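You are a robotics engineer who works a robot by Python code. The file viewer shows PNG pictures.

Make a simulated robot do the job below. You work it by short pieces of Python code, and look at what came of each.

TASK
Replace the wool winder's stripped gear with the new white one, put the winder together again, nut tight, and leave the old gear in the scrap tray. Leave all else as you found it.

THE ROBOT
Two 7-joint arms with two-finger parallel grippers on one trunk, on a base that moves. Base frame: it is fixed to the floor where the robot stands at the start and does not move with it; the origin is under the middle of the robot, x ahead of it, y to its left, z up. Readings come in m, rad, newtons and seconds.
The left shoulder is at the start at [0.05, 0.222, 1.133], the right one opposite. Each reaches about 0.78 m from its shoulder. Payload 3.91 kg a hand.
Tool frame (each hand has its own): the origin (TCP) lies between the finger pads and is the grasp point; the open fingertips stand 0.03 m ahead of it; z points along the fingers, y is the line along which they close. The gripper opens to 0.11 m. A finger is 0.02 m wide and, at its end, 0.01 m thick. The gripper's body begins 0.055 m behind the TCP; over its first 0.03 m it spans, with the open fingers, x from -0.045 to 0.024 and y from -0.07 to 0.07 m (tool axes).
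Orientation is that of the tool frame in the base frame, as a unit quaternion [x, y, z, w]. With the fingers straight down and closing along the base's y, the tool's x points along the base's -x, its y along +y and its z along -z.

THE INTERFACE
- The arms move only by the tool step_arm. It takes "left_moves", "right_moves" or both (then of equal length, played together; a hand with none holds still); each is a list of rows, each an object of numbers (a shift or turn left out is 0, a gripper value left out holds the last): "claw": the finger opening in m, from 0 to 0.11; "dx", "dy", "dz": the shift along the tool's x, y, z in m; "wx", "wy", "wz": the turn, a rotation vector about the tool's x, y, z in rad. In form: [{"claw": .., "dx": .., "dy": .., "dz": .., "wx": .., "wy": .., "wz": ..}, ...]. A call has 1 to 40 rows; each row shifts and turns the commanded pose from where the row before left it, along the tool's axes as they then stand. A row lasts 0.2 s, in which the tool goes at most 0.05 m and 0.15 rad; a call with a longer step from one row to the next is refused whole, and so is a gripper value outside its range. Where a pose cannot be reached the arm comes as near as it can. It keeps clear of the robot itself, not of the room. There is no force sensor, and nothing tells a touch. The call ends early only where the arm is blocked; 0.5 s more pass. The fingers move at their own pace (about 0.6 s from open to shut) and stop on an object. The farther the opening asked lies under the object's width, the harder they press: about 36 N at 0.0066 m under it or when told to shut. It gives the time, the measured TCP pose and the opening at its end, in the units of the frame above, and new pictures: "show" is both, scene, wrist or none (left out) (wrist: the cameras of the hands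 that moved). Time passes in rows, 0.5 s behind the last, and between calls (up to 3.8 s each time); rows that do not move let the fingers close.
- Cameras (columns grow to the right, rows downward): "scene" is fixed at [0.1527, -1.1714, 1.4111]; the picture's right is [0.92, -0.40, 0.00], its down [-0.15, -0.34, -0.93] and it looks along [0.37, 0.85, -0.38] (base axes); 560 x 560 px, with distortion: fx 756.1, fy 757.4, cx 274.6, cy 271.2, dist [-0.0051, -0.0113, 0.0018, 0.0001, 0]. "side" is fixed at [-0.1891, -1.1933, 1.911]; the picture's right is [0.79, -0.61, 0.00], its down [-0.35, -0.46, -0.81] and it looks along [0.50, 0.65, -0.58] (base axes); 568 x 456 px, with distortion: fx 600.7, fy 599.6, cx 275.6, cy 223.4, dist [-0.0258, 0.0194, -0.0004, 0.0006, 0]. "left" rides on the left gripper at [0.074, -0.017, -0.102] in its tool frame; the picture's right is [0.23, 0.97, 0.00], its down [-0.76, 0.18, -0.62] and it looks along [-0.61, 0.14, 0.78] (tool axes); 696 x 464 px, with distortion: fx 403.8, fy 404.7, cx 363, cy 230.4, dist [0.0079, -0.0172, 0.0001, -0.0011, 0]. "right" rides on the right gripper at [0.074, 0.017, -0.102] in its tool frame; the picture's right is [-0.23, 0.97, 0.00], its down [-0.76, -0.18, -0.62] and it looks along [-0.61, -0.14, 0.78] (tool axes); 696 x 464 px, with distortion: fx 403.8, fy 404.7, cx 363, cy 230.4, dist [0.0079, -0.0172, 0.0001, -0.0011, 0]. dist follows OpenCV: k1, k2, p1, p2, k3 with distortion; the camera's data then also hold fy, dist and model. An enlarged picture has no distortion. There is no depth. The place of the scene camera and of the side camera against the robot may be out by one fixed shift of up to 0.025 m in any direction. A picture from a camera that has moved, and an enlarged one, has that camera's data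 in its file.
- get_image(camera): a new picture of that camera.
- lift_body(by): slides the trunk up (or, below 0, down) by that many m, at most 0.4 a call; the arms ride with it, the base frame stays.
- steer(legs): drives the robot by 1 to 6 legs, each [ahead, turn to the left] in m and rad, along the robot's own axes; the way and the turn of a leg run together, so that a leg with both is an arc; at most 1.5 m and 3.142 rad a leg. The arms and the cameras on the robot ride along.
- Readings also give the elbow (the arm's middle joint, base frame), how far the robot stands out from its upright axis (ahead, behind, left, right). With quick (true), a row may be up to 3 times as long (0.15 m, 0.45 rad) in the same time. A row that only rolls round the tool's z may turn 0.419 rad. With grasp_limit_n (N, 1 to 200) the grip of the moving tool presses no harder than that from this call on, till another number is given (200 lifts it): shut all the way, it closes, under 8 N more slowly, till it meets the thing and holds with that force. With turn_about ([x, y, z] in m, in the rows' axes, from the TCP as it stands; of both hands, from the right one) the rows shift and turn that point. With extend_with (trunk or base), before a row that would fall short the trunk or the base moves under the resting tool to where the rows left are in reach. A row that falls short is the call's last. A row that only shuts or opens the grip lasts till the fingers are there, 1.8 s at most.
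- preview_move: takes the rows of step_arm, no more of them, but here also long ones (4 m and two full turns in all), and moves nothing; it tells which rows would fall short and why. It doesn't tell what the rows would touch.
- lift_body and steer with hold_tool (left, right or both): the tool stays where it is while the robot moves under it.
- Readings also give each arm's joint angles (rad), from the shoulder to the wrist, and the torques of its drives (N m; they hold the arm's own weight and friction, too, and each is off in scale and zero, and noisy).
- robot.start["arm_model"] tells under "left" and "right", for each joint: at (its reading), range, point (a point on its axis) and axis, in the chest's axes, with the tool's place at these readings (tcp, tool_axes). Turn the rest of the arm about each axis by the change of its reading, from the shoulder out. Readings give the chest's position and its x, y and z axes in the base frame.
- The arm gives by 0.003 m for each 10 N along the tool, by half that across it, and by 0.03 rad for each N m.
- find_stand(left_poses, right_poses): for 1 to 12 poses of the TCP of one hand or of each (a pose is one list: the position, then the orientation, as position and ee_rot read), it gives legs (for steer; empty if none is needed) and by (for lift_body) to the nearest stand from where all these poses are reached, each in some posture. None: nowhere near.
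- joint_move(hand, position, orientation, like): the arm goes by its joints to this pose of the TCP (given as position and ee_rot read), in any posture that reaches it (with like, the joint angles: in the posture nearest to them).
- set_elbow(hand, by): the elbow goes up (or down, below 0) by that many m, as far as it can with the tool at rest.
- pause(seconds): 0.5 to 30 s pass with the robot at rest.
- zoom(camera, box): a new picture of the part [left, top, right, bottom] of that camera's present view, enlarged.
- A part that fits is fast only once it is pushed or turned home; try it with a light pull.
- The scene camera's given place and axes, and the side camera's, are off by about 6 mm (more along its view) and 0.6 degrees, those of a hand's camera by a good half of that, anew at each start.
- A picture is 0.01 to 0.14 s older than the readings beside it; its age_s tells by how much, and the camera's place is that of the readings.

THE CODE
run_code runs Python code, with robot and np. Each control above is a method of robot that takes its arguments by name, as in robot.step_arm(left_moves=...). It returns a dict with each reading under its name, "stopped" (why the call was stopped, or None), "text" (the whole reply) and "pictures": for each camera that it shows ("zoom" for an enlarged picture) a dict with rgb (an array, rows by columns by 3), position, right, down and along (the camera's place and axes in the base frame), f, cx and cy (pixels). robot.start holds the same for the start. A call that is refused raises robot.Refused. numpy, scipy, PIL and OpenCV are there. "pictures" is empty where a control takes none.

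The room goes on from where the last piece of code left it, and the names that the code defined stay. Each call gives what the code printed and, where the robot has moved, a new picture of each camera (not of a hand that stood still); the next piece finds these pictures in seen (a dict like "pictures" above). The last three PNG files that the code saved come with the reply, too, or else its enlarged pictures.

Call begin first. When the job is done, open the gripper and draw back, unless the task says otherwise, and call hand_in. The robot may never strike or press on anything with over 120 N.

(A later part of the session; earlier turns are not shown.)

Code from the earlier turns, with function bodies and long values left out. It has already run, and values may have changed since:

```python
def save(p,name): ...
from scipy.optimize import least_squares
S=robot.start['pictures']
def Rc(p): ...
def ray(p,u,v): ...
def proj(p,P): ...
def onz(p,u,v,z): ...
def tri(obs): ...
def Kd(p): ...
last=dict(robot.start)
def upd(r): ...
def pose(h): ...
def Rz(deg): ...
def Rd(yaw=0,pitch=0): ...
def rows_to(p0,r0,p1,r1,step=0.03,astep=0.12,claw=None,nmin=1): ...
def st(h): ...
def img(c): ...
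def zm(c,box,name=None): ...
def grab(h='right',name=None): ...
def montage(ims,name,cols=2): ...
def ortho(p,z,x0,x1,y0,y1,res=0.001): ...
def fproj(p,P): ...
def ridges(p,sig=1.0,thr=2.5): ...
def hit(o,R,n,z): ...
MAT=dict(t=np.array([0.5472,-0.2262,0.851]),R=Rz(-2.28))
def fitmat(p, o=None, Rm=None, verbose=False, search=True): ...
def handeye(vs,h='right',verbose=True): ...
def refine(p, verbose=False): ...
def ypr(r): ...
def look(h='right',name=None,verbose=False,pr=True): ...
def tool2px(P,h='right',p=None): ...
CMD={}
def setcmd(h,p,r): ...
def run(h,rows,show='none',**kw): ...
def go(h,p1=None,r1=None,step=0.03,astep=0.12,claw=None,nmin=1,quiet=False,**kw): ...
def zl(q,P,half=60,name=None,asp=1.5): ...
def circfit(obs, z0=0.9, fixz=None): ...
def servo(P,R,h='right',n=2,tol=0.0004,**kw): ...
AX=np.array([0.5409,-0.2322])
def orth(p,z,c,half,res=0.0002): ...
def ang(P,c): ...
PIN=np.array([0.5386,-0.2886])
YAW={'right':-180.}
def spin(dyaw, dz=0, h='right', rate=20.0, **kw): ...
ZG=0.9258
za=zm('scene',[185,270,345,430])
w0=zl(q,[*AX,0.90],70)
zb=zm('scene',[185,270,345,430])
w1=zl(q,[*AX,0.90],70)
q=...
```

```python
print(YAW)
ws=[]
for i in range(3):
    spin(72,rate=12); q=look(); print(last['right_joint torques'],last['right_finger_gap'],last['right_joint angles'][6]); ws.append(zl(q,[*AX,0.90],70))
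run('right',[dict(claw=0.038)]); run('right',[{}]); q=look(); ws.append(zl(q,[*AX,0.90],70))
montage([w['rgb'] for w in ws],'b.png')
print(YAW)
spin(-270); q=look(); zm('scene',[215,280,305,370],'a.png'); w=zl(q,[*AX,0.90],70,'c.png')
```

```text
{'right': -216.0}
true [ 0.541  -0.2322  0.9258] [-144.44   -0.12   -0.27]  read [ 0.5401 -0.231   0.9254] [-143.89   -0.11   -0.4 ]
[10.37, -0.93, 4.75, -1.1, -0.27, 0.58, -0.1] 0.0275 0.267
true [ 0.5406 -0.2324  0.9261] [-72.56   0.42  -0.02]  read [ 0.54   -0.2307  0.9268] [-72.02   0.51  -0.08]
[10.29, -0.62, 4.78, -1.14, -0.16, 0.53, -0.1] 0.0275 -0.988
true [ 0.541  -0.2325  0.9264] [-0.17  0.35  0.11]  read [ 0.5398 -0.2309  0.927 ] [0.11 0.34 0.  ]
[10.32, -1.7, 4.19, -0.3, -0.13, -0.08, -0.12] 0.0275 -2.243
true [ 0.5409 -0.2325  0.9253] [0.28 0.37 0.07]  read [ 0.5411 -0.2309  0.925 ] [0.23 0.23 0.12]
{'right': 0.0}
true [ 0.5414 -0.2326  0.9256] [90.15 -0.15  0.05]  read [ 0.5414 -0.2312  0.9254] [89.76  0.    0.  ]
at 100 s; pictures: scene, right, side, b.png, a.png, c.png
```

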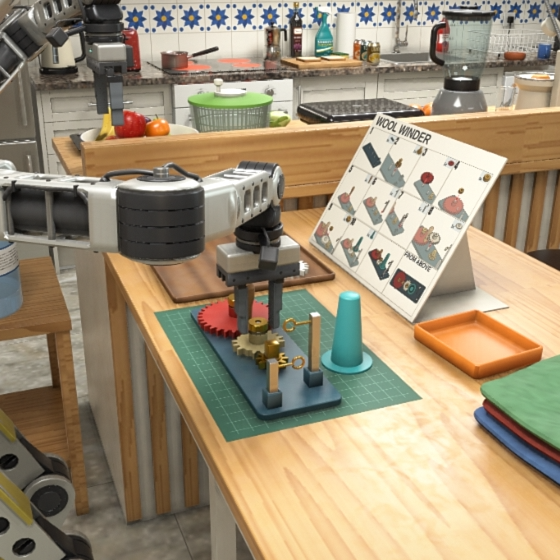

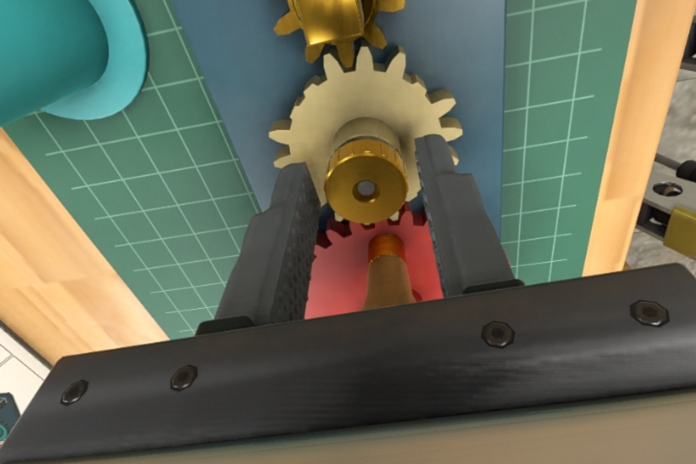

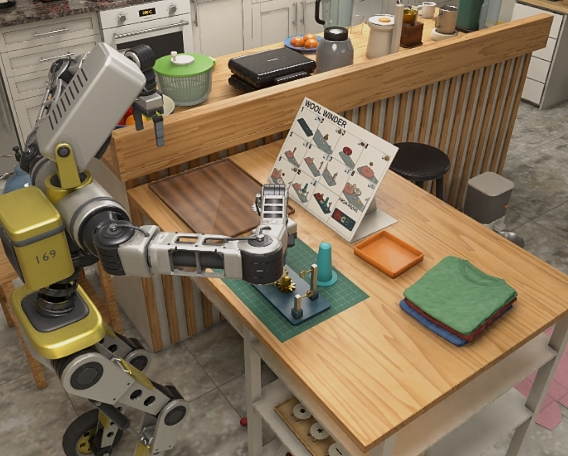

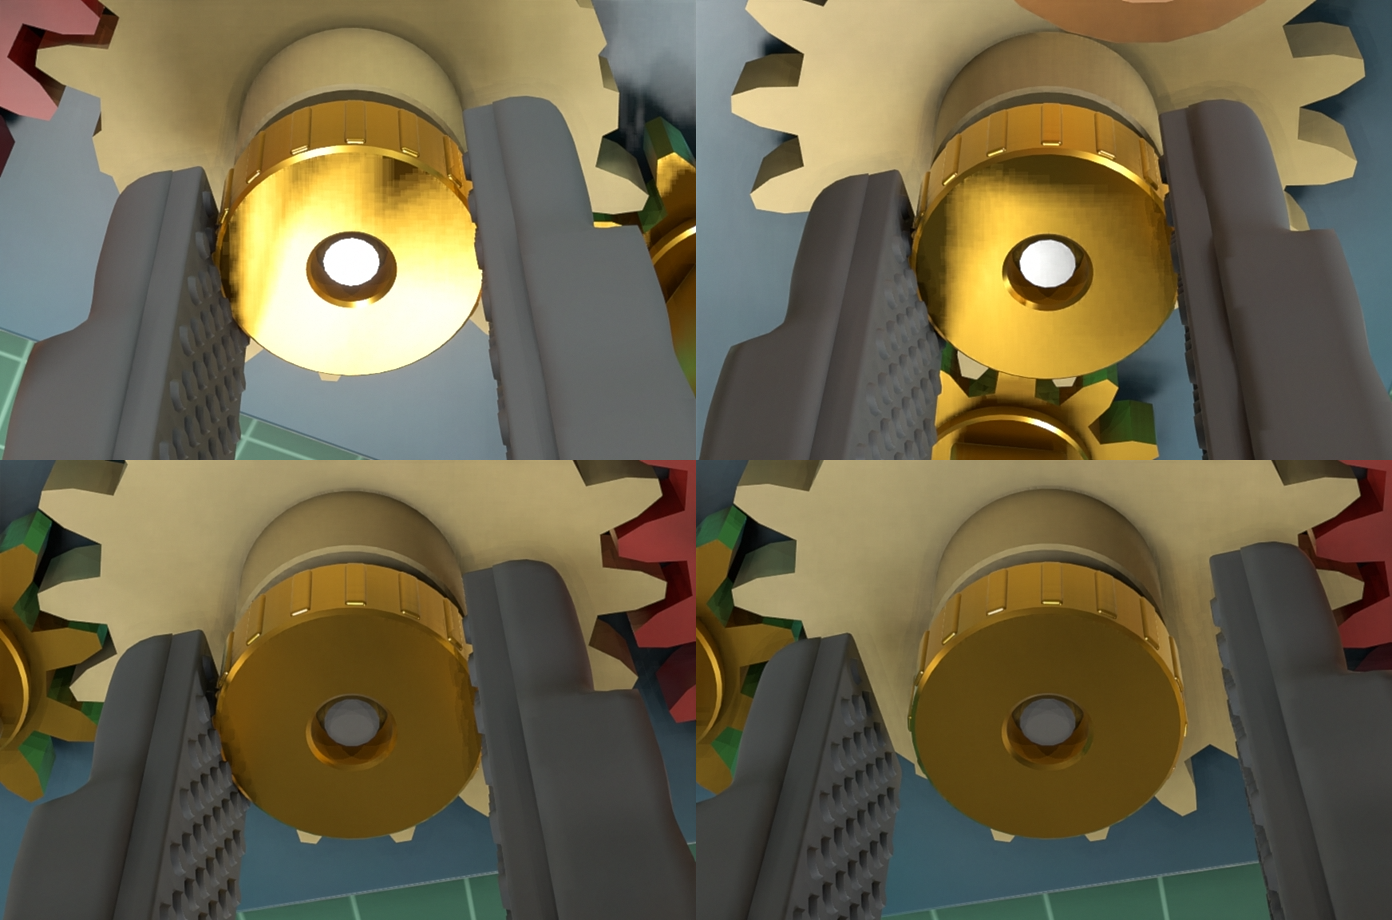

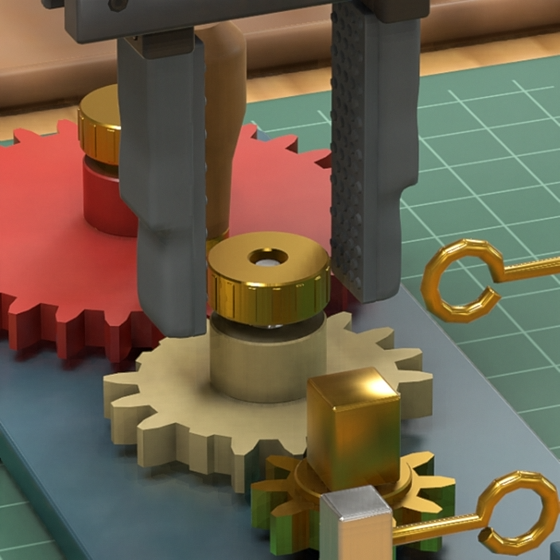

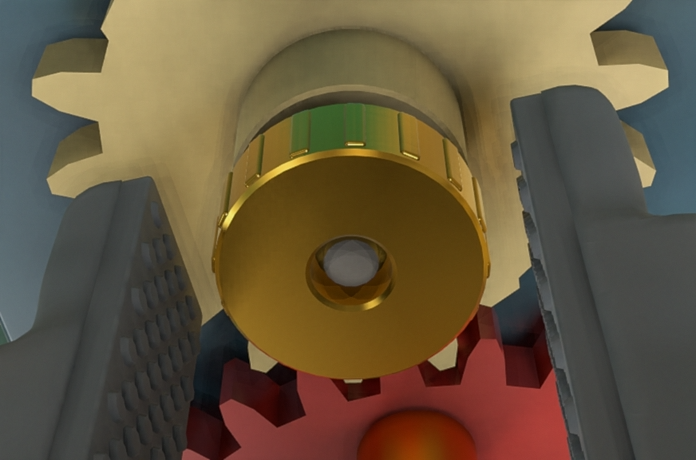

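```python
TURNED=258.
def unscrew_stroke():
    global TURNED
    run('right',[dict(claw=0.0)],grasp_limit_n=25); run('right',[{}])
    q0=look(pr=False)
    spin(270,dz=0.00094); TURNED+=270
    q1=look(pr=False); t1=last['right_joint torques']
    run('right',[dict(dz=-0.0012)]); q2=look(pr=False); t2=last['right_joint torques']
    print('turned',TURNED,'z',q0['TP'],q1['TP'],q2['TP'],'pull gives mm',round((q2['TP'][2]-q1['TP'][2])*1000,2),t1,t2,last['right_finger_gap'])
    run('right',[dict(dz=0.0012)])
    return zm('scene',[230,295,290,355])['rgb'][::1]
def rewind(d=-270):
    run('right',[dict(claw=0.038)]); spin(d)
setcmd('right',q['TP'],q['TR']); go('right',[*AX,ZG+0.0012],Rd(-270),quiet=True)
ims=[]
for i in range(3):
    ims.append(unscrew_stroke()); 
    if i<2: rewind()
montage(ims,'a.png',3)
```

```text
turned 528.0 z [ 0.5411 -0.2323  0.9267] [ 0.541  -0.2325  0.9277] [ 0.541  -0.2325  0.9277] pull gives mm -0.03 [9.42, -1.26, 4.52, -0.19, 0.09, -0.07, -0.11] [10.99, -0.61, 5.01, 0.1, 0.23, 0.12, 0.0] 0.0278
turned 798.0 z [ 0.5411 -0.2323  0.9264] [ 0.541  -0.2325  0.9274] [ 0.541  -0.2325  0.9274] pull gives mm -0.0 [10.28, -0.27, 5.17, 0.06, 0.04, -0.03, -0.09] [11.98, -0.09, 5.58, 0.41, 0.2, 0.16, 0.0] 0.0275
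turned 1068.0 z [ 0.541  -0.2317  0.9265] [ 0.5416 -0.2324  0.9275] [ 0.5416 -0.2324  0.9275] pull gives mm 0.02 [9.02, -0.96, 4.16, 0.55, 0.76, 0.04, -0.08] [10.89, 0.19, 4.73, 1.01, 0.6, 0.61, -0.02] 0.0275
at 135 s; pictures: scene, right, side, a.png
```

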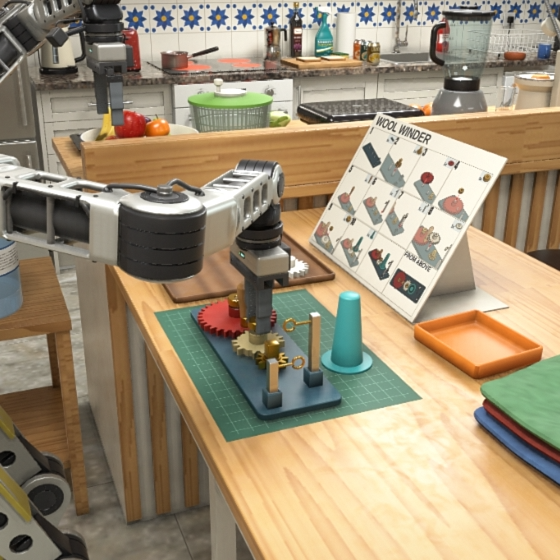

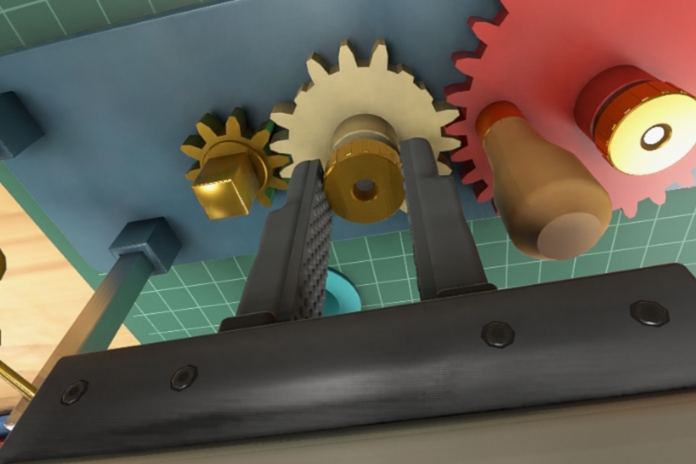

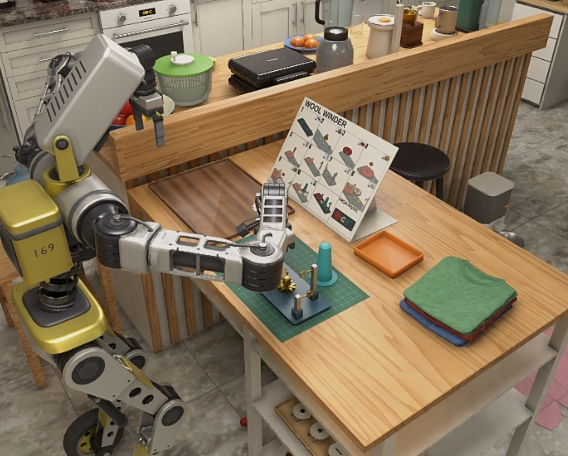

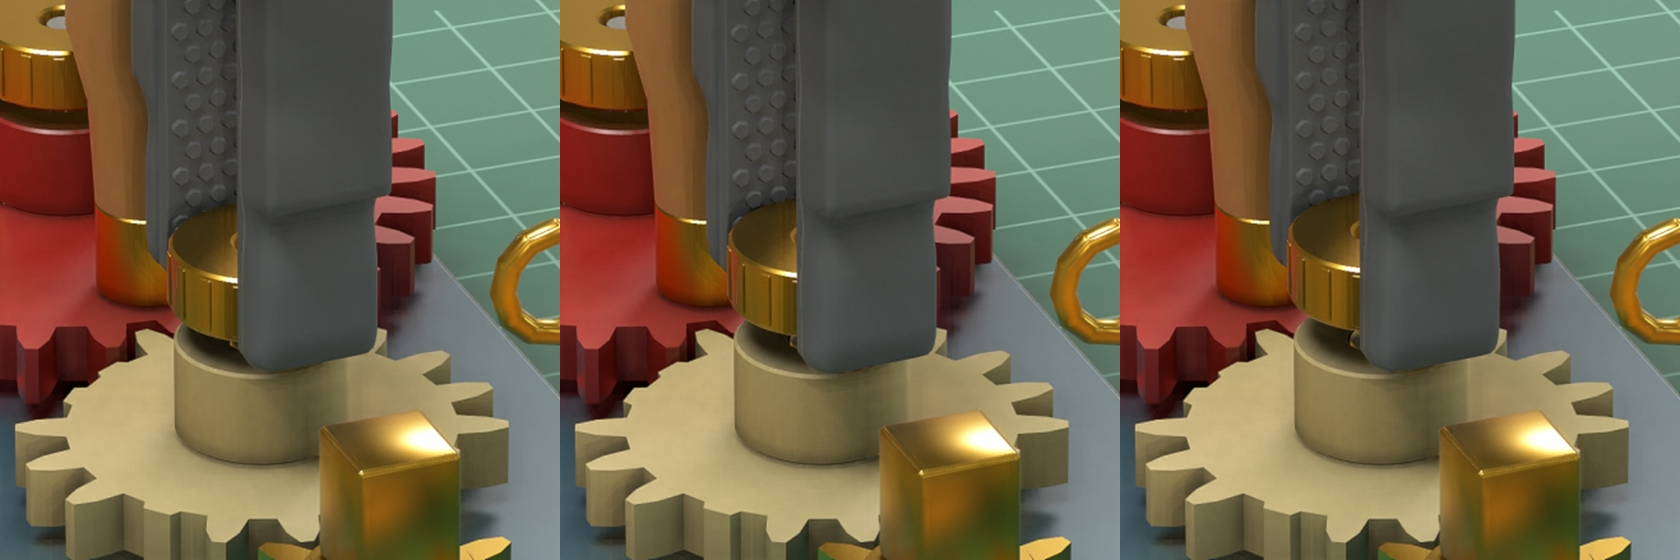

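```python
def recentre(z,yaw,c=None,n=2):
    c=AX if c is None else c
    for i in range(n):
        q=look(pr=False); e=np.array([*c,z])-q['TP']
        if np.linalg.norm(e)<0.0004: break
        setcmd('right',q['TP'],q['TR']); go('right',[*c,z],Rd(yaw),quiet=True)
    else: q=look(pr=False)
    print('centred',q['TP'],ypr(q['TR'])); return q
ims=[]
for i in range(2):
    rewind(); recentre(ZG+TURNED/360*0.00125,-270)
    ims.append(zm('scene',[230,295,290,355])['rgb'])
    ims.append(unscrew_stroke())
montage(ims,'a.png',2)
```

```text
centred [ 0.5408 -0.232   0.9297] [89.66  0.02  0.03]
turned 1338.0 z [ 0.5411 -0.2319  0.9297] [ 0.5413 -0.2325  0.9307] [ 0.5414 -0.2325  0.9307] pull gives mm 0.0 [10.32, -0.42, 4.34, 0.24, 0.06, -0.08, -0.11] [11.78, 0.61, 5.62, 0.86, 0.23, 0.16, 0.03] 0.0274
centred [ 0.5415 -0.232   0.9314] [89.8  -0.14 -0.06]
turned 1608.0 z [ 0.541  -0.232   0.9303] [ 0.541  -0.2328  0.9309] [ 0.541  -0.2328  0.9312] pull gives mm 0.34 [10.33, 0.1, 5.11, 0.02, 0.03, 0.02, -0.06] [11.4, 0.03, 5.42, 0.29, 0.07, 0.08, 0.0] 0.0279
at 163 s; pictures: scene, right, side, a.png
```

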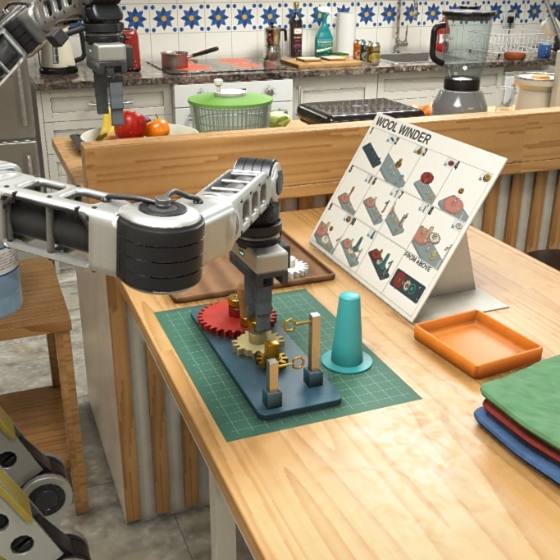

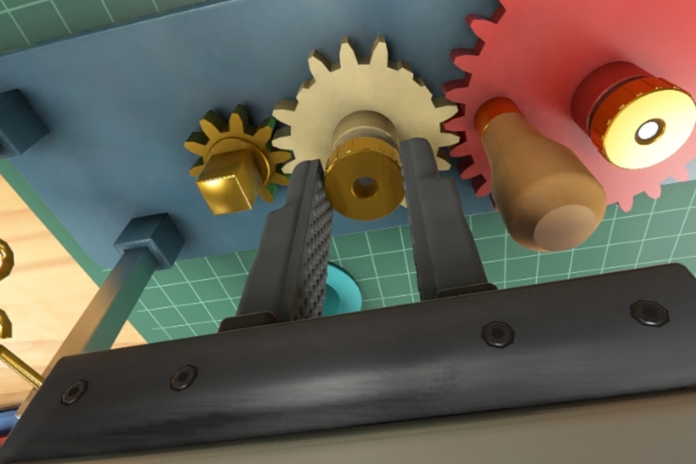

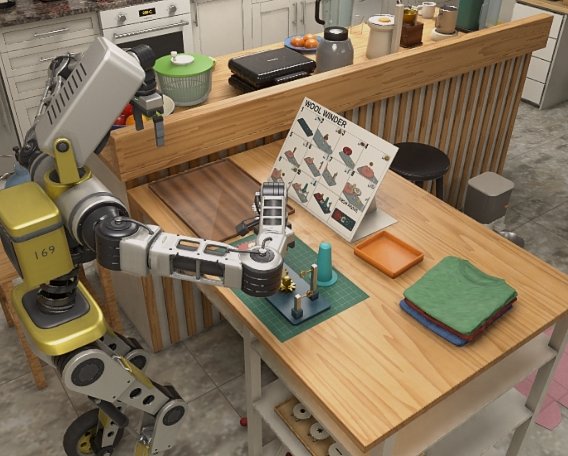

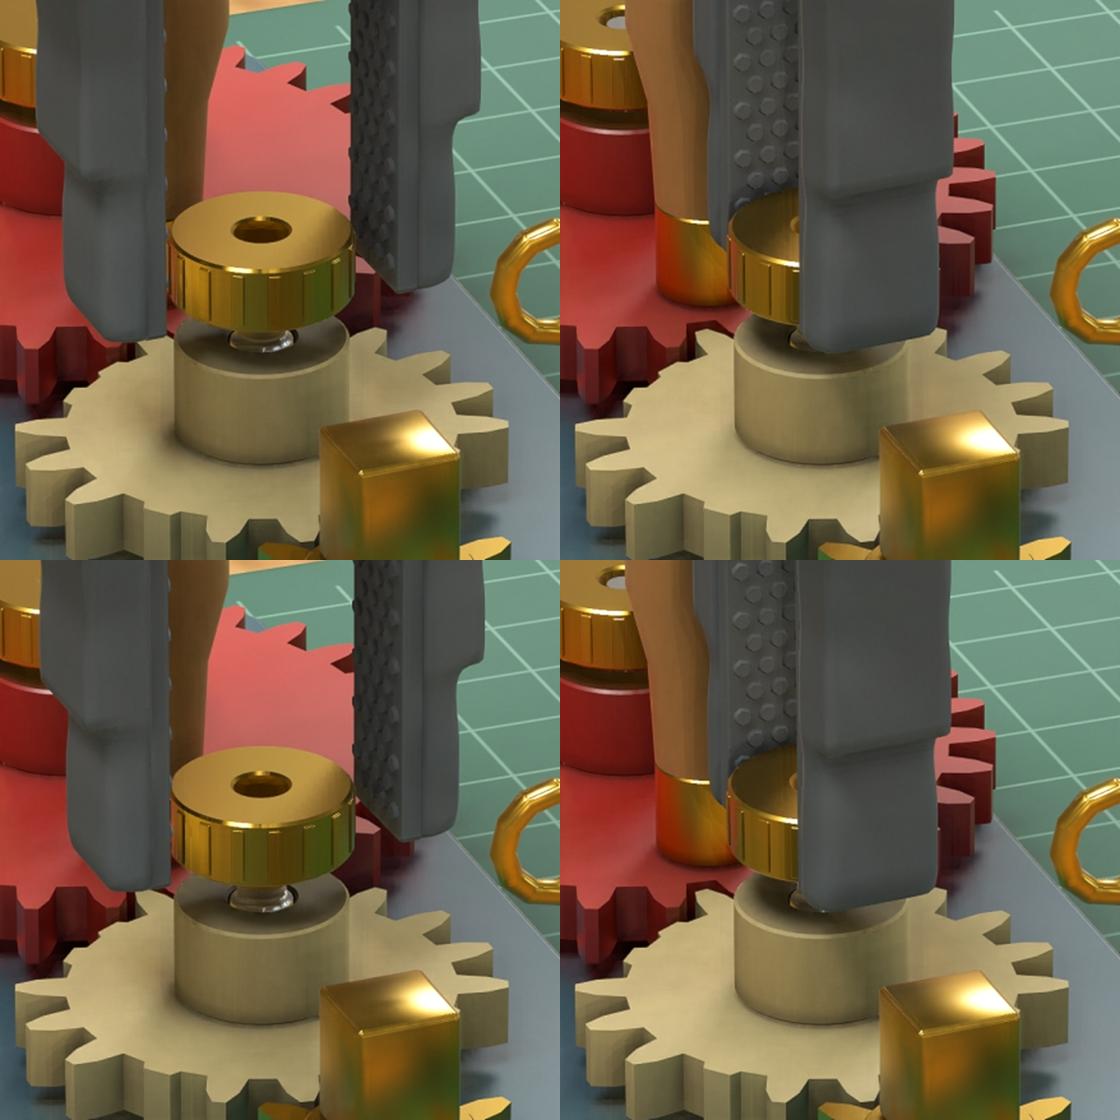

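```python
q=look(); st('right')
run('right',[dict(dz=-0.001)]*3); q=look(); st('right')
a=zm('scene',[230,295,290,355]); b=zm('scene',[185,270,345,430]); montage([a['rgb'],b['rgb']],'a.png')
```

```text
true [ 0.541  -0.2328  0.9313] [-0.27 -0.28  0.06]  read [ 0.5401 -0.2323  0.9315] [-0.34 -0.23  0.  ]
right t 163.4 p [ 0.5401 -0.2323  0.9315] ypr [-0.34 -0.23  0.  ] gap 0.0279 q [ 1.44  0.92 -1.5   1.82 -1.66  1.56 -2.23] tau [10.42, -0.33, 4.84, -0.17, 0.06, -0.02, -0.08] stop None
true [ 0.5411 -0.2327  0.934 ] [-0.27 -0.28  0.07]  read [ 0.5405 -0.2324  0.9334] [-0.34 -0.23  0.12]
right t 164.2 p [ 0.5405 -0.2324  0.9334] ypr [-0.34 -0.23  0.12] gap 0.0279 q [ 1.44  0.92 -1.5   1.82 -1.66  1.56 -2.23] tau [11.26, 0.11, 5.45, 0.19, 0.1, 0.05, -0.05] stop None
at 164 s; pictures: scene, right, side, a.png
```

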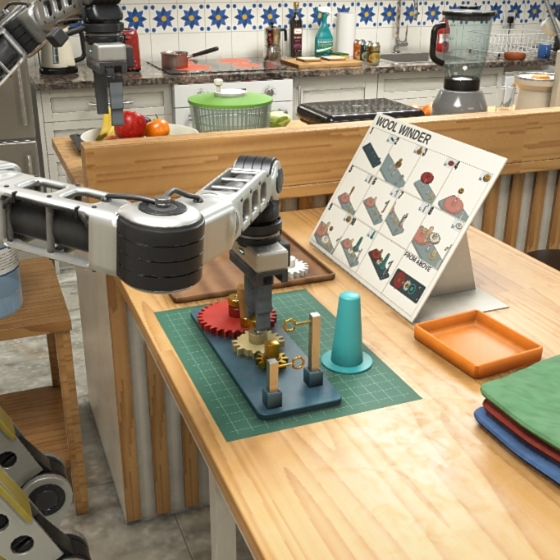

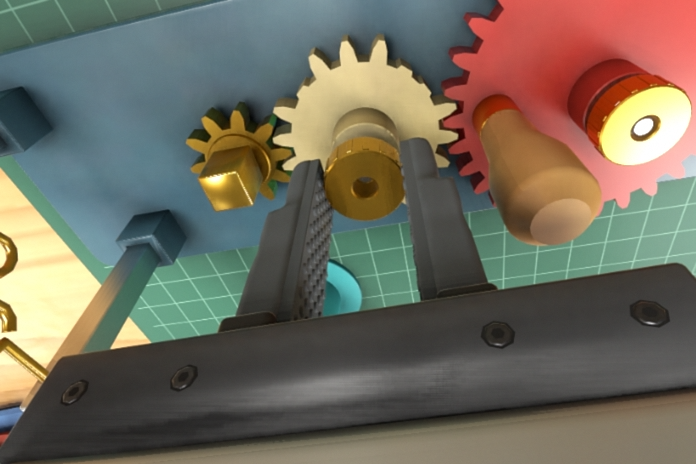

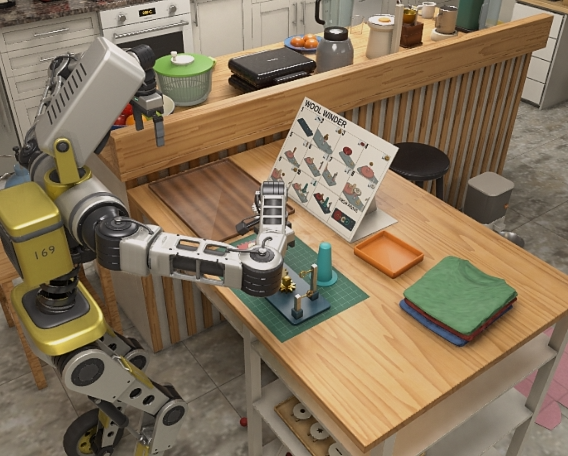

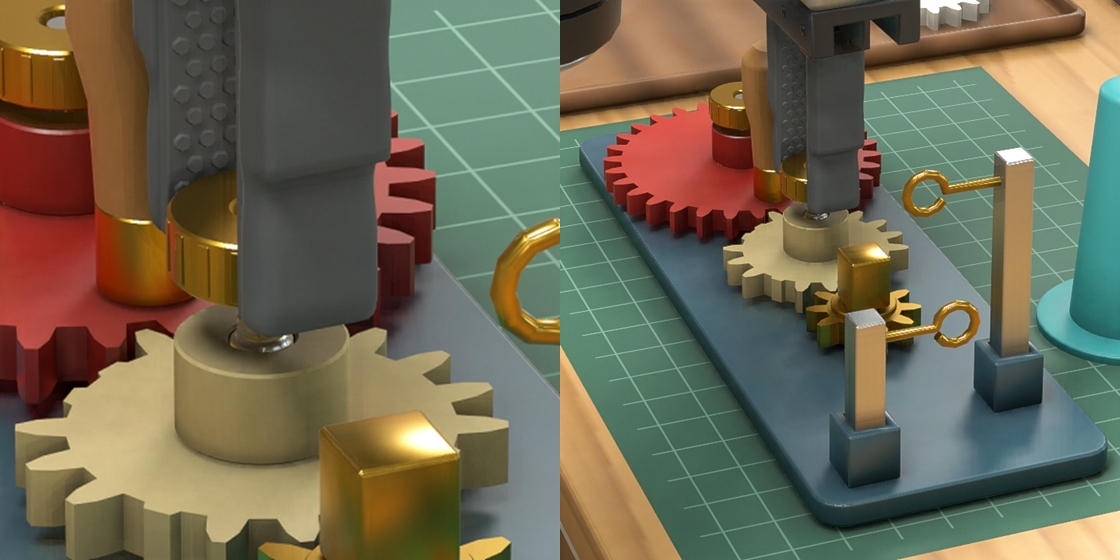

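```python
NPARK=np.array([0.655,-0.17])
setcmd('right',q['TP'],q['TR'])
go('right',[*AX,0.95],Rd(0),step=0.003,quiet=True); q=look(); a=zm('scene',[230,295,290,355])
go('right',[*AX,1.01],step=0.01,quiet=True)
spin(-90,rate=12)
go('right',[*NPARK,1.01],step=0.012,quiet=True); q=look()
go('right',[*NPARK,0.89],step=0.012); q=look(); b=zl(q,[*NPARK,0.865],70)
montage([a['rgb'],b['rgb']],'a.png')
```

```text
true [ 0.541  -0.2314  0.9498] [ 0.22  0.34 -0.17]  read [ 0.5411 -0.2327  0.9499] [-0.    0.11 -0.11]
true [ 0.6545 -0.1698  1.0104] [-89.88  -0.13  -0.07]  read [ 0.655  -0.1689  1.011 ] [-90.    -0.08  -0.24]
right t 174.6 p [ 0.6546 -0.1694  0.8894] ypr [-90.    -0.08  -0.24] gap 0.0279 q [ 1.42  0.47 -1.49  1.16 -1.7   1.53 -0.88] tau [14.38, -0.08, 4.69, 0.73, -0.03, -0.12, -0.06] stop None
true [ 0.6551 -0.1699  0.8899] [-89.88  -0.08  -0.11]  read [ 0.6546 -0.1694  0.8894] [-90.    -0.08  -0.24]
at 175 s; pictures: scene, right, side, a.png
```

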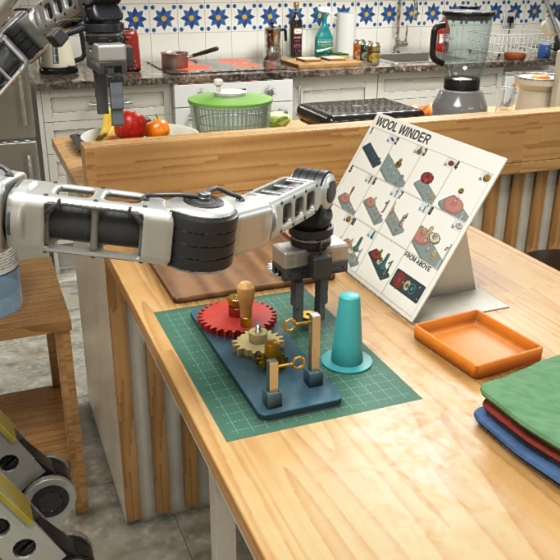

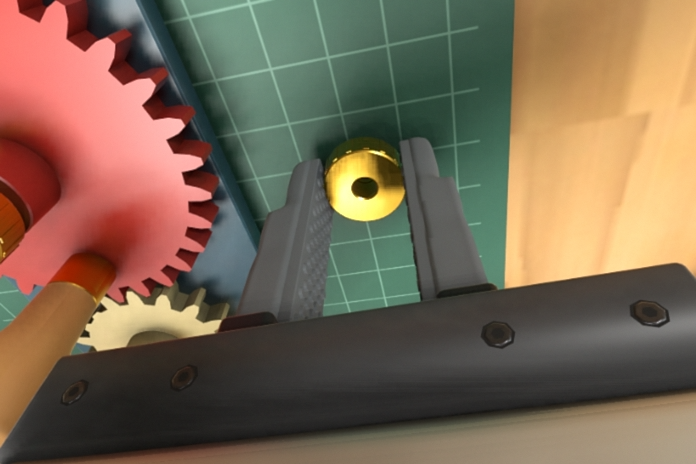

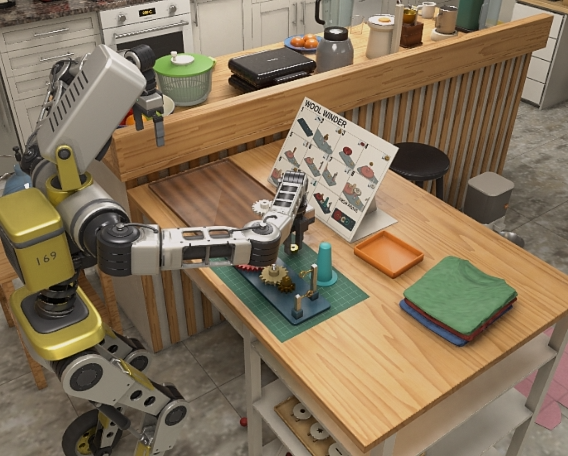

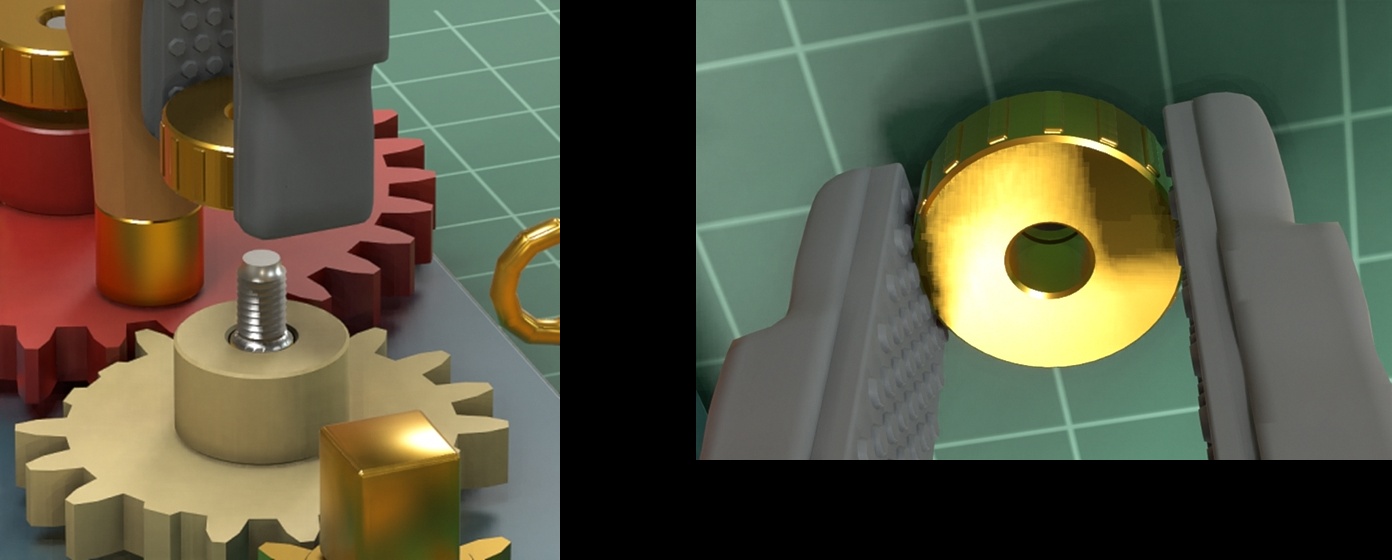

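```python
for z in (0.883,0.8815,0.880,0.8785):
    go('right',[*NPARK,z],step=0.003,quiet=True); q=look(); print(z,last['right_joint torques'])
    if q['TP'][2]-z>0.0009: break
run('right',[dict(claw=0.04)]); run('right',[{}])
go('right',[*NPARK,0.90],step=0.005,quiet=True); q=look(); b=zl(q,[*NPARK,0.86],70,'a.png')
go('right',[*NPARK,1.0],step=0.02,quiet=True); q=look()
```

```text
true [ 0.655  -0.1701  0.8832] [-89.88  -0.05  -0.15]  read [ 0.6556 -0.1705  0.883 ] [-90.    -0.08  -0.24]
0.883 [14.63, -0.84, 4.49, 0.47, 0.02, -0.09, -0.05]
true [ 0.6549 -0.1701  0.8828] [-89.88  -0.05  -0.15]  read [ 0.6556 -0.1705  0.883 ] [-90.    -0.08  -0.24]
0.8815 [12.95, -0.42, 4.25, 0.35, -0.04, -0.34, -0.04]
true [ 0.6542 -0.1701  0.8994] [-89.86  -0.03  -0.03]  read [ 0.6541 -0.1698  0.9001] [-90.    -0.08  -0.08]
true [ 0.6552 -0.1697  1.0015] [-89.85  -0.04   0.07]  read [ 0.6562 -0.1692  1.0014] [-90.     0.08  -0.08]
at 179 s; pictures: scene, right, side, a.png
```

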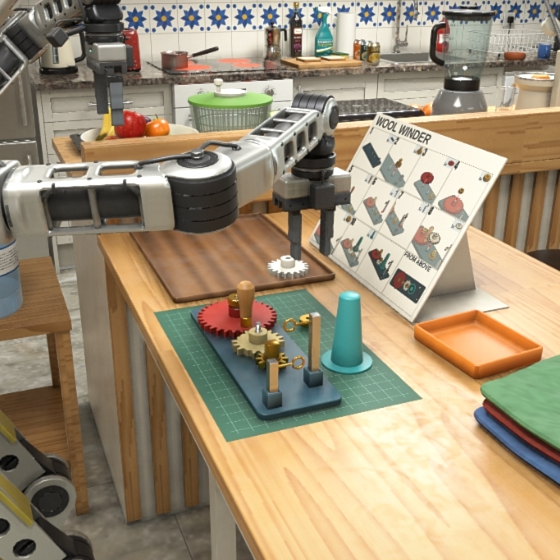

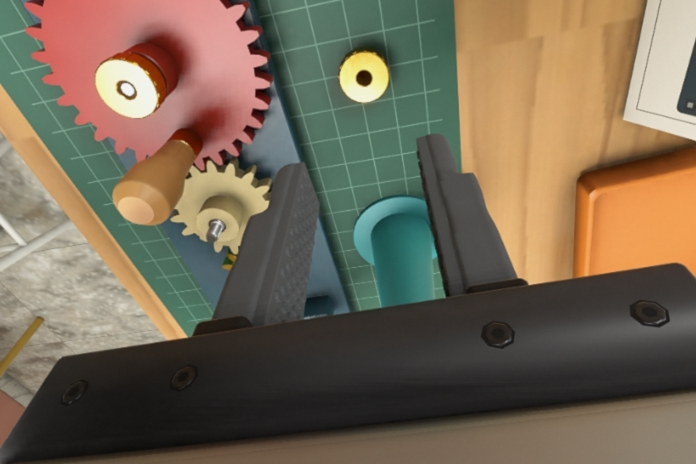

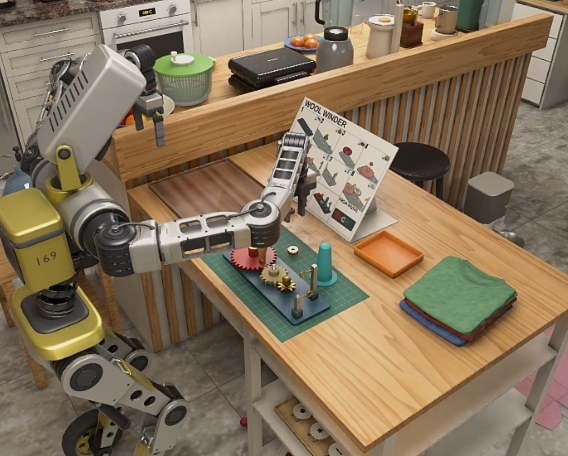

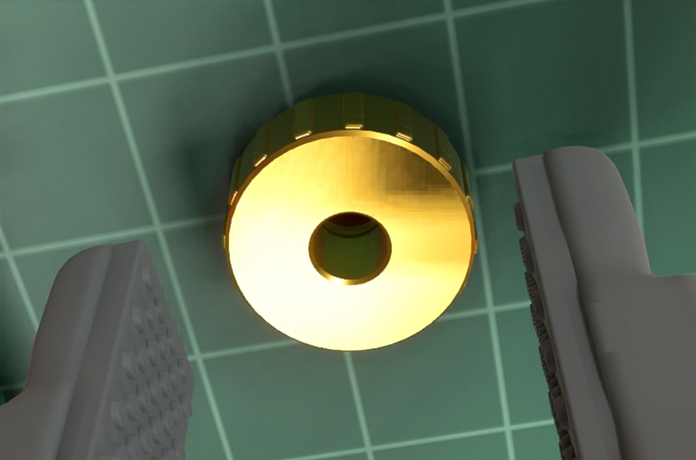

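```python
QN1=q; ZN1=zl(q,[*NPARK,0.86],45)
setcmd('right',q['TP'],q['TR'])
go('right',[0.60,-0.20,1.02],Rd(-90),quiet=True)
spin(-180); 
go('right',[*AX,1.02],Rd(-270),quiet=True)
go('right',[*AX,0.95],step=0.015,quiet=True); q=recentre(0.95,-270)
ZA1=zl(q,[*AX,0.895],60,'b.png')
go('right',[*AX,0.912],step=0.006,quiet=True); q=recentre(0.912,-270); st('right')
zm('scene',[215,280,305,370],'a.png')
```

```text
centred [ 0.5409 -0.2327  0.9505] [90.37  0.02  0.13]
centred [ 0.5412 -0.2321  0.9118] [89.94  0.16 -0.28]
right t 188.2 p [ 0.5407 -0.2322  0.913 ] ypr [89.68  0.24 -0.24] gap 0.0398 q [ 1.45  0.91 -1.5   1.82 -1.66  1.56  2.48] tau [10.47, 0.31, 5.07, 0.41, -0.07, -0.08, -0.01] stop None
at 188 s; pictures: scene, right, side, b.png, a.png
```

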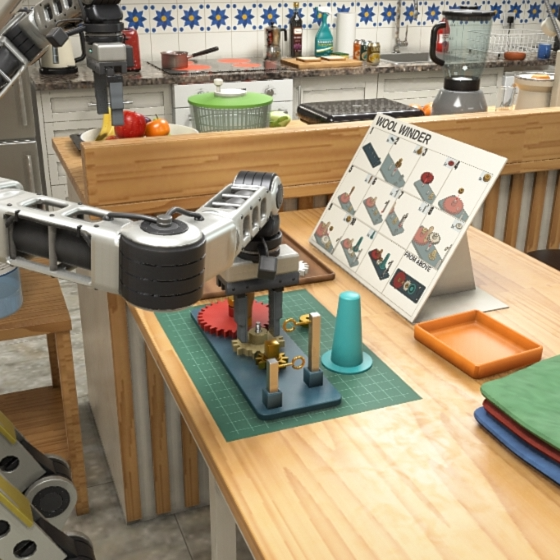

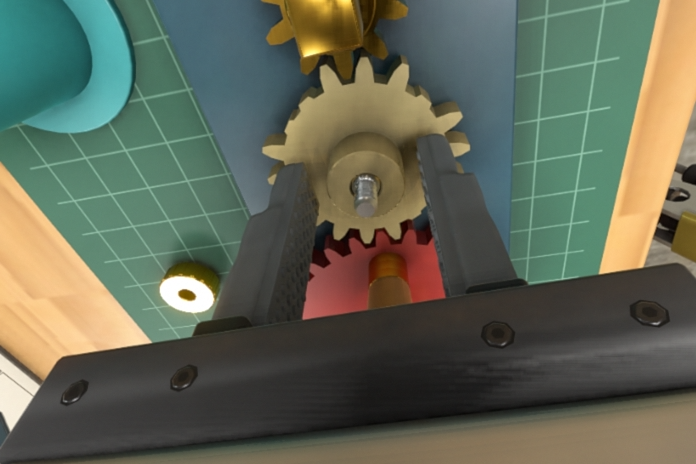

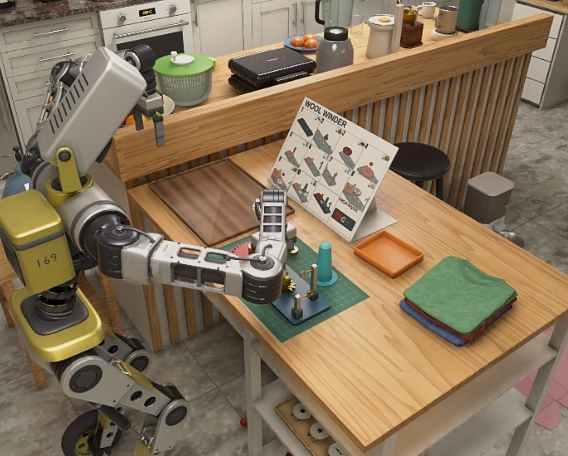

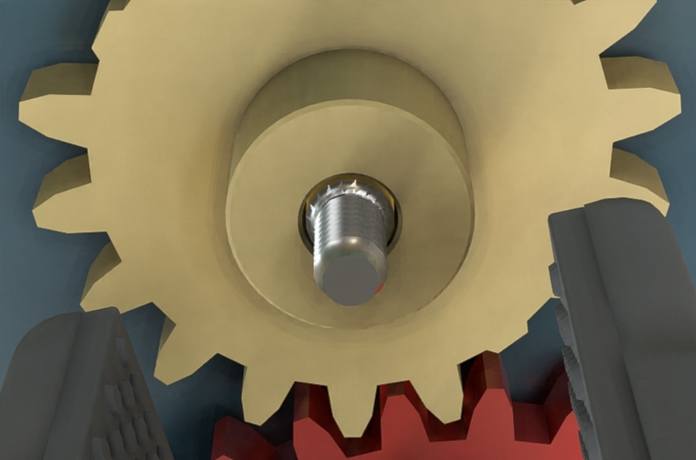

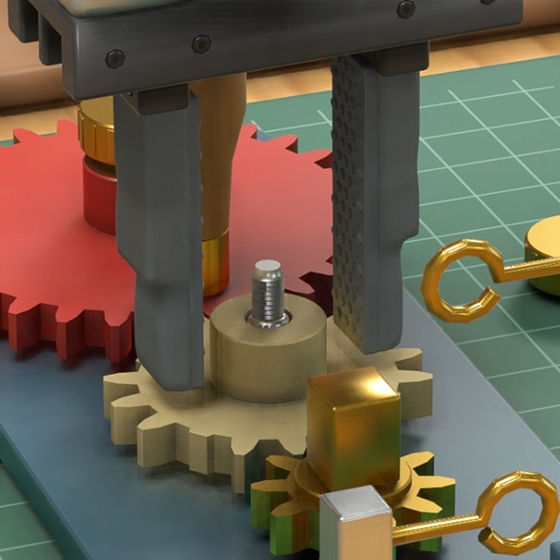

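```python
go('right',[*AX,0.911],quiet=True)
run('right',[dict(claw=0.0)],grasp_limit_n=30); run('right',[{}]); st('right'); qo=look(); ZO=zl(qo,[*AX,0.885],105)
go('right',[*AX,0.925],step=0.002); q=look(); a=zm('scene',[205,270,315,380])
go('right',[*AX,0.945],step=0.002); q=look(); b=zm('scene',[205,270,315,380])
montage([a['rgb'],b['rgb']],'a.png')
```

```text
right t 189.7 p [ 0.5409 -0.2319  0.9084] ypr [89.68  0.24 -0.24] gap 0.0273 q [ 1.45  0.92 -1.5   1.82 -1.66  1.56  2.48] tau [10.86, -0.22, 5.14, 0.22, 0.02, -0.02, -0.05] stop None
true [ 0.5412 -0.2324  0.9104] [89.84  0.21 -0.35]  read [ 0.5409 -0.2319  0.9084] [89.68  0.24 -0.24]
right t 191.6 p [ 0.5413 -0.2329  0.9244] ypr [89.76  0.24 -0.24] gap 0.0273 q [ 1.47  0.92 -1.49  1.83 -1.64  1.59  2.48] tau [11.31, -0.2, 5.26, -0.03, 0.05, 0.04, -0.06] stop None
true [ 0.5409 -0.2325  0.9242] [89.85  0.21 -0.38]  read [ 0.5413 -0.2329  0.9244] [89.76  0.24 -0.24]
right t 193.9 p [ 0.5406 -0.2321  0.9451] ypr [89.68  0.24 -0.24] gap 0.0273 q [ 1.5   0.92 -1.46  1.83 -1.61  1.63  2.48] tau [11.11, -0.97, 5.21, -0.38, 0.06, 0.04, -0.05] stop None
true [ 0.541  -0.2328  0.9445] [89.83  0.22 -0.38]  read [ 0.5406 -0.2321  0.9451] [89.68  0.24 -0.24]
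at 194 s; pictures: scene, right, side, a.png
```

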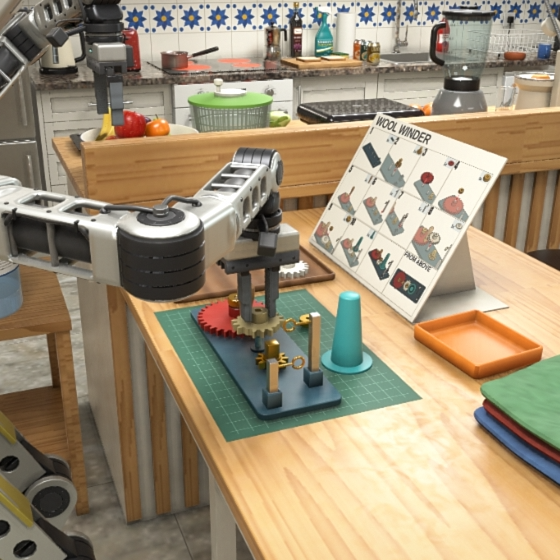

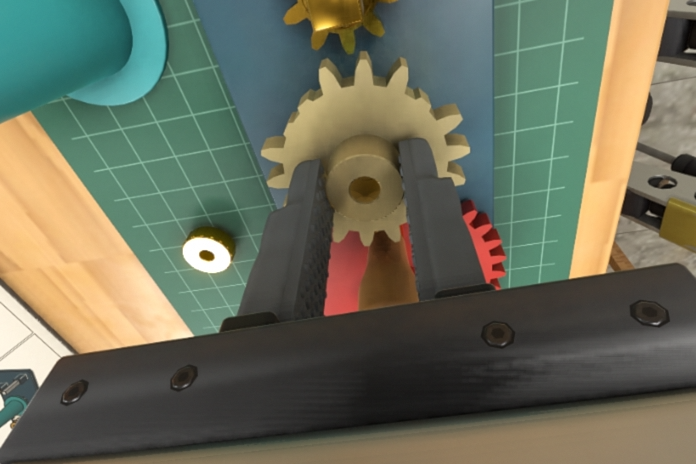

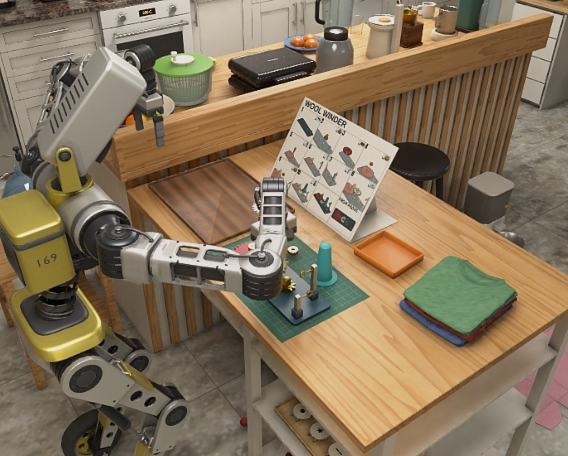

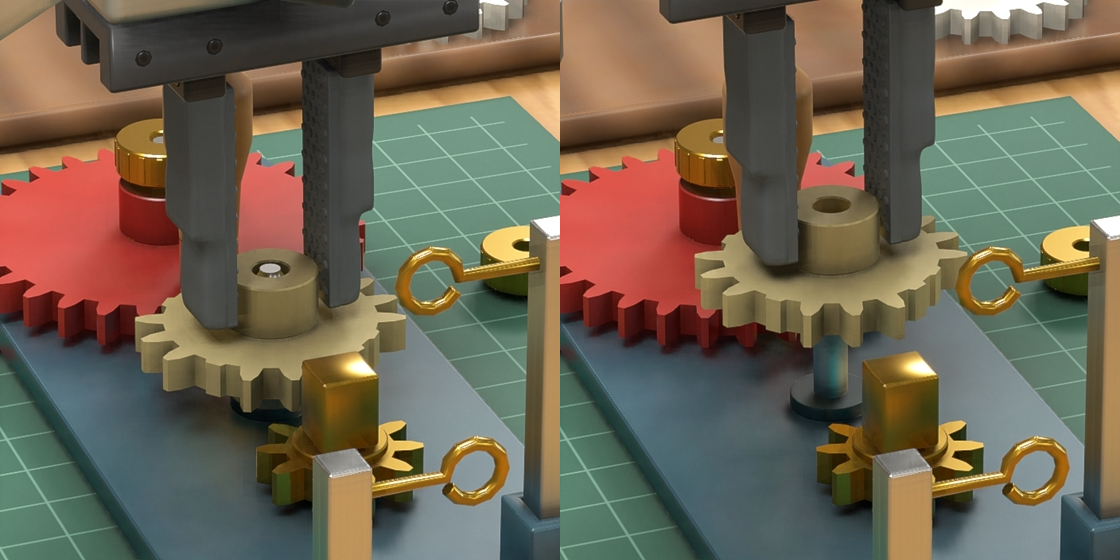

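```python
go('right',[*AX,0.957],step=0.002,quiet=True)
go('right',[AX[0],AX[1]-0.01,0.965],step=0.003,quiet=True)
go('right',[AX[0],AX[1]-0.01,1.07],step=0.012); q=look()
sc=dict(zm('scene',[150,280,430,450])); save(sc,'a.png')
# coarse shift from known points, then grid fit
s0=S['scene']
known=[([*AX,0.9067],(230+261/560*60-.5,295+258/560*60-.5)),([*PIN,0.9017],(230+389/560*60-.5,295+440/560*60-.5))]
def f(x):
    p=dict(s0); p['position']=np.array(s0['position'])+x
    return np.r_[np.concatenate([fproj(p,np.array(P))[0]-uv for P,uv in known]),x/0.02]
dx=least_squares(f,np.zeros(3)).x; print(dx)
sc['position']=np.array(sc['position'])+dx
mo,mR=fitmat(sc,verbose=True)
M=(MAT['R']*mR).as_matrix(); SCFIX=dict(position=MAT['t']+MAT['R'].apply(mo),right=M[:,0],down=M[:,1],along=M[:,2]); print(SCFIX)
def fix(p): p=dict(p); p.update(SCFIX); return p
s1=fix(s0); print([fproj(s1,np.array(P))[0]-uv for P,uv in known])
zt=fix(zm('scene',[405,280,555,400]))
print('tray rim',[onz(zt,u,v,0.872) for u,v in ((33,222),(266,165),(518,305),(268,378))])
print('tray foot',[onz(zt,u,v,0.85) for u,v in ((33,272),(268,428),(510,352))])
```

```text
right t 199.2 p [ 0.5401 -0.2426  1.0702] ypr [89.67  0.32 -0.33] gap 0.0273 q [ 1.74  0.89 -1.39  1.74 -1.41  1.86  2.46] tau [11.34, -1.62, 5.18, -0.97, 0.05, 0.05, 0.0] stop None
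true [ 0.5402 -0.2421  1.0695] [89.83  0.22 -0.38]  read [ 0.5401 -0.2426  1.0702] [89.67  0.32 -0.33]
[ 0.0015 -0.0044 -0.0095]
2310 med px 0.024 [ 0.0037  0.0132 -0.0041 -0.0046 -0.0036  0.0012]
{'position': array([ 0.1585, -1.1608,  1.3975]), 'right': array([ 0.916 , -0.4011,  0.0051]), 'down': array([-0.1473, -0.3481, -0.9258]), 'along': array([ 0.3731,  0.8473, -0.3779])}
[array([ 0.4017, -0.0586]), array([0.4616, 0.1241])]
tray rim [array([ 0.7906, -0.2699,  0.872 ]), array([ 0.9172, -0.262 ,  0.872 ]), array([ 0.9271, -0.4091,  0.872 ]), array([ 0.7982, -0.4181,  0.872 ])]
tray foot [array([ 0.7904, -0.2733,  0.85  ]), array([ 0.8007, -0.4186,  0.85  ]), array([ 0.928, -0.408,  0.85 ])]
at 199 s; pictures: scene, right, side, a.png
```

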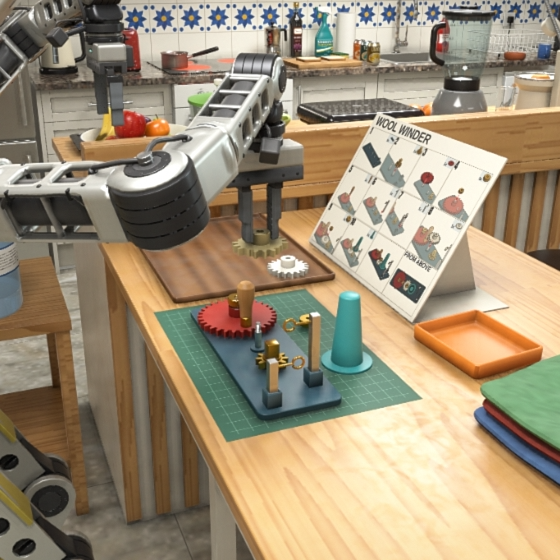

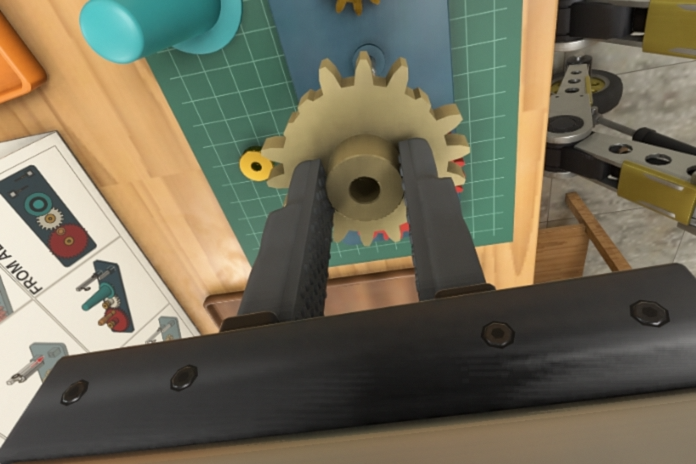

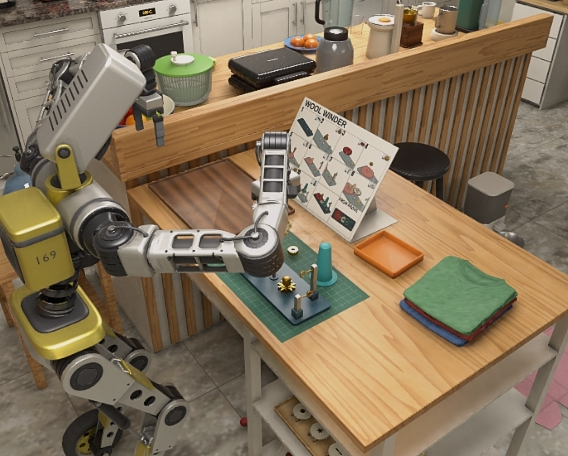

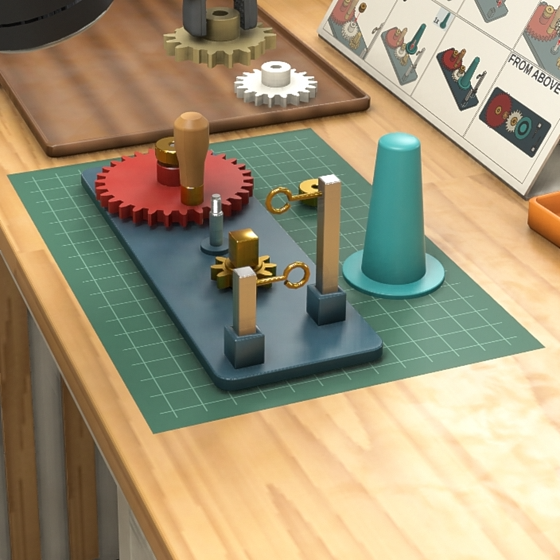

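```python
zs=zm('side',[0,240,160,400],'a.png')
print({k:v for k,v in zs.items() if k!='rgb'})
sd=S['side']
o,r=ray(sd,60,303); t=(0-o[1])/r[1]; print('spring foot',o+r*t)
z=(o+r*t)[2]
for uv in ((103,325),(35,352),(80,275)): print(uv,onz(sd,*uv,z-0.02))
```

```text
{'position': array([-0.1891, -1.1933,  1.911 ]), 'right': array([ 0.7932, -0.609 ,  0.    ]), 'down': array([-0.3532, -0.4601, -0.8146]), 'along': array([ 0.4961,  0.6461, -0.5801]), 'f': 1684.9, 'cx': 830.1, 'cy': -46.8, 'age_s': 0.102}
spring foot [0.0529 0.     0.8891]
(103, 325) [ 0.1116 -0.1154  0.8691]
(35, 352) [-0.0506 -0.1013  0.8691]
(80, 275) [0.1416 0.0966 0.8691]
at 199 s; pictures: a.png
```

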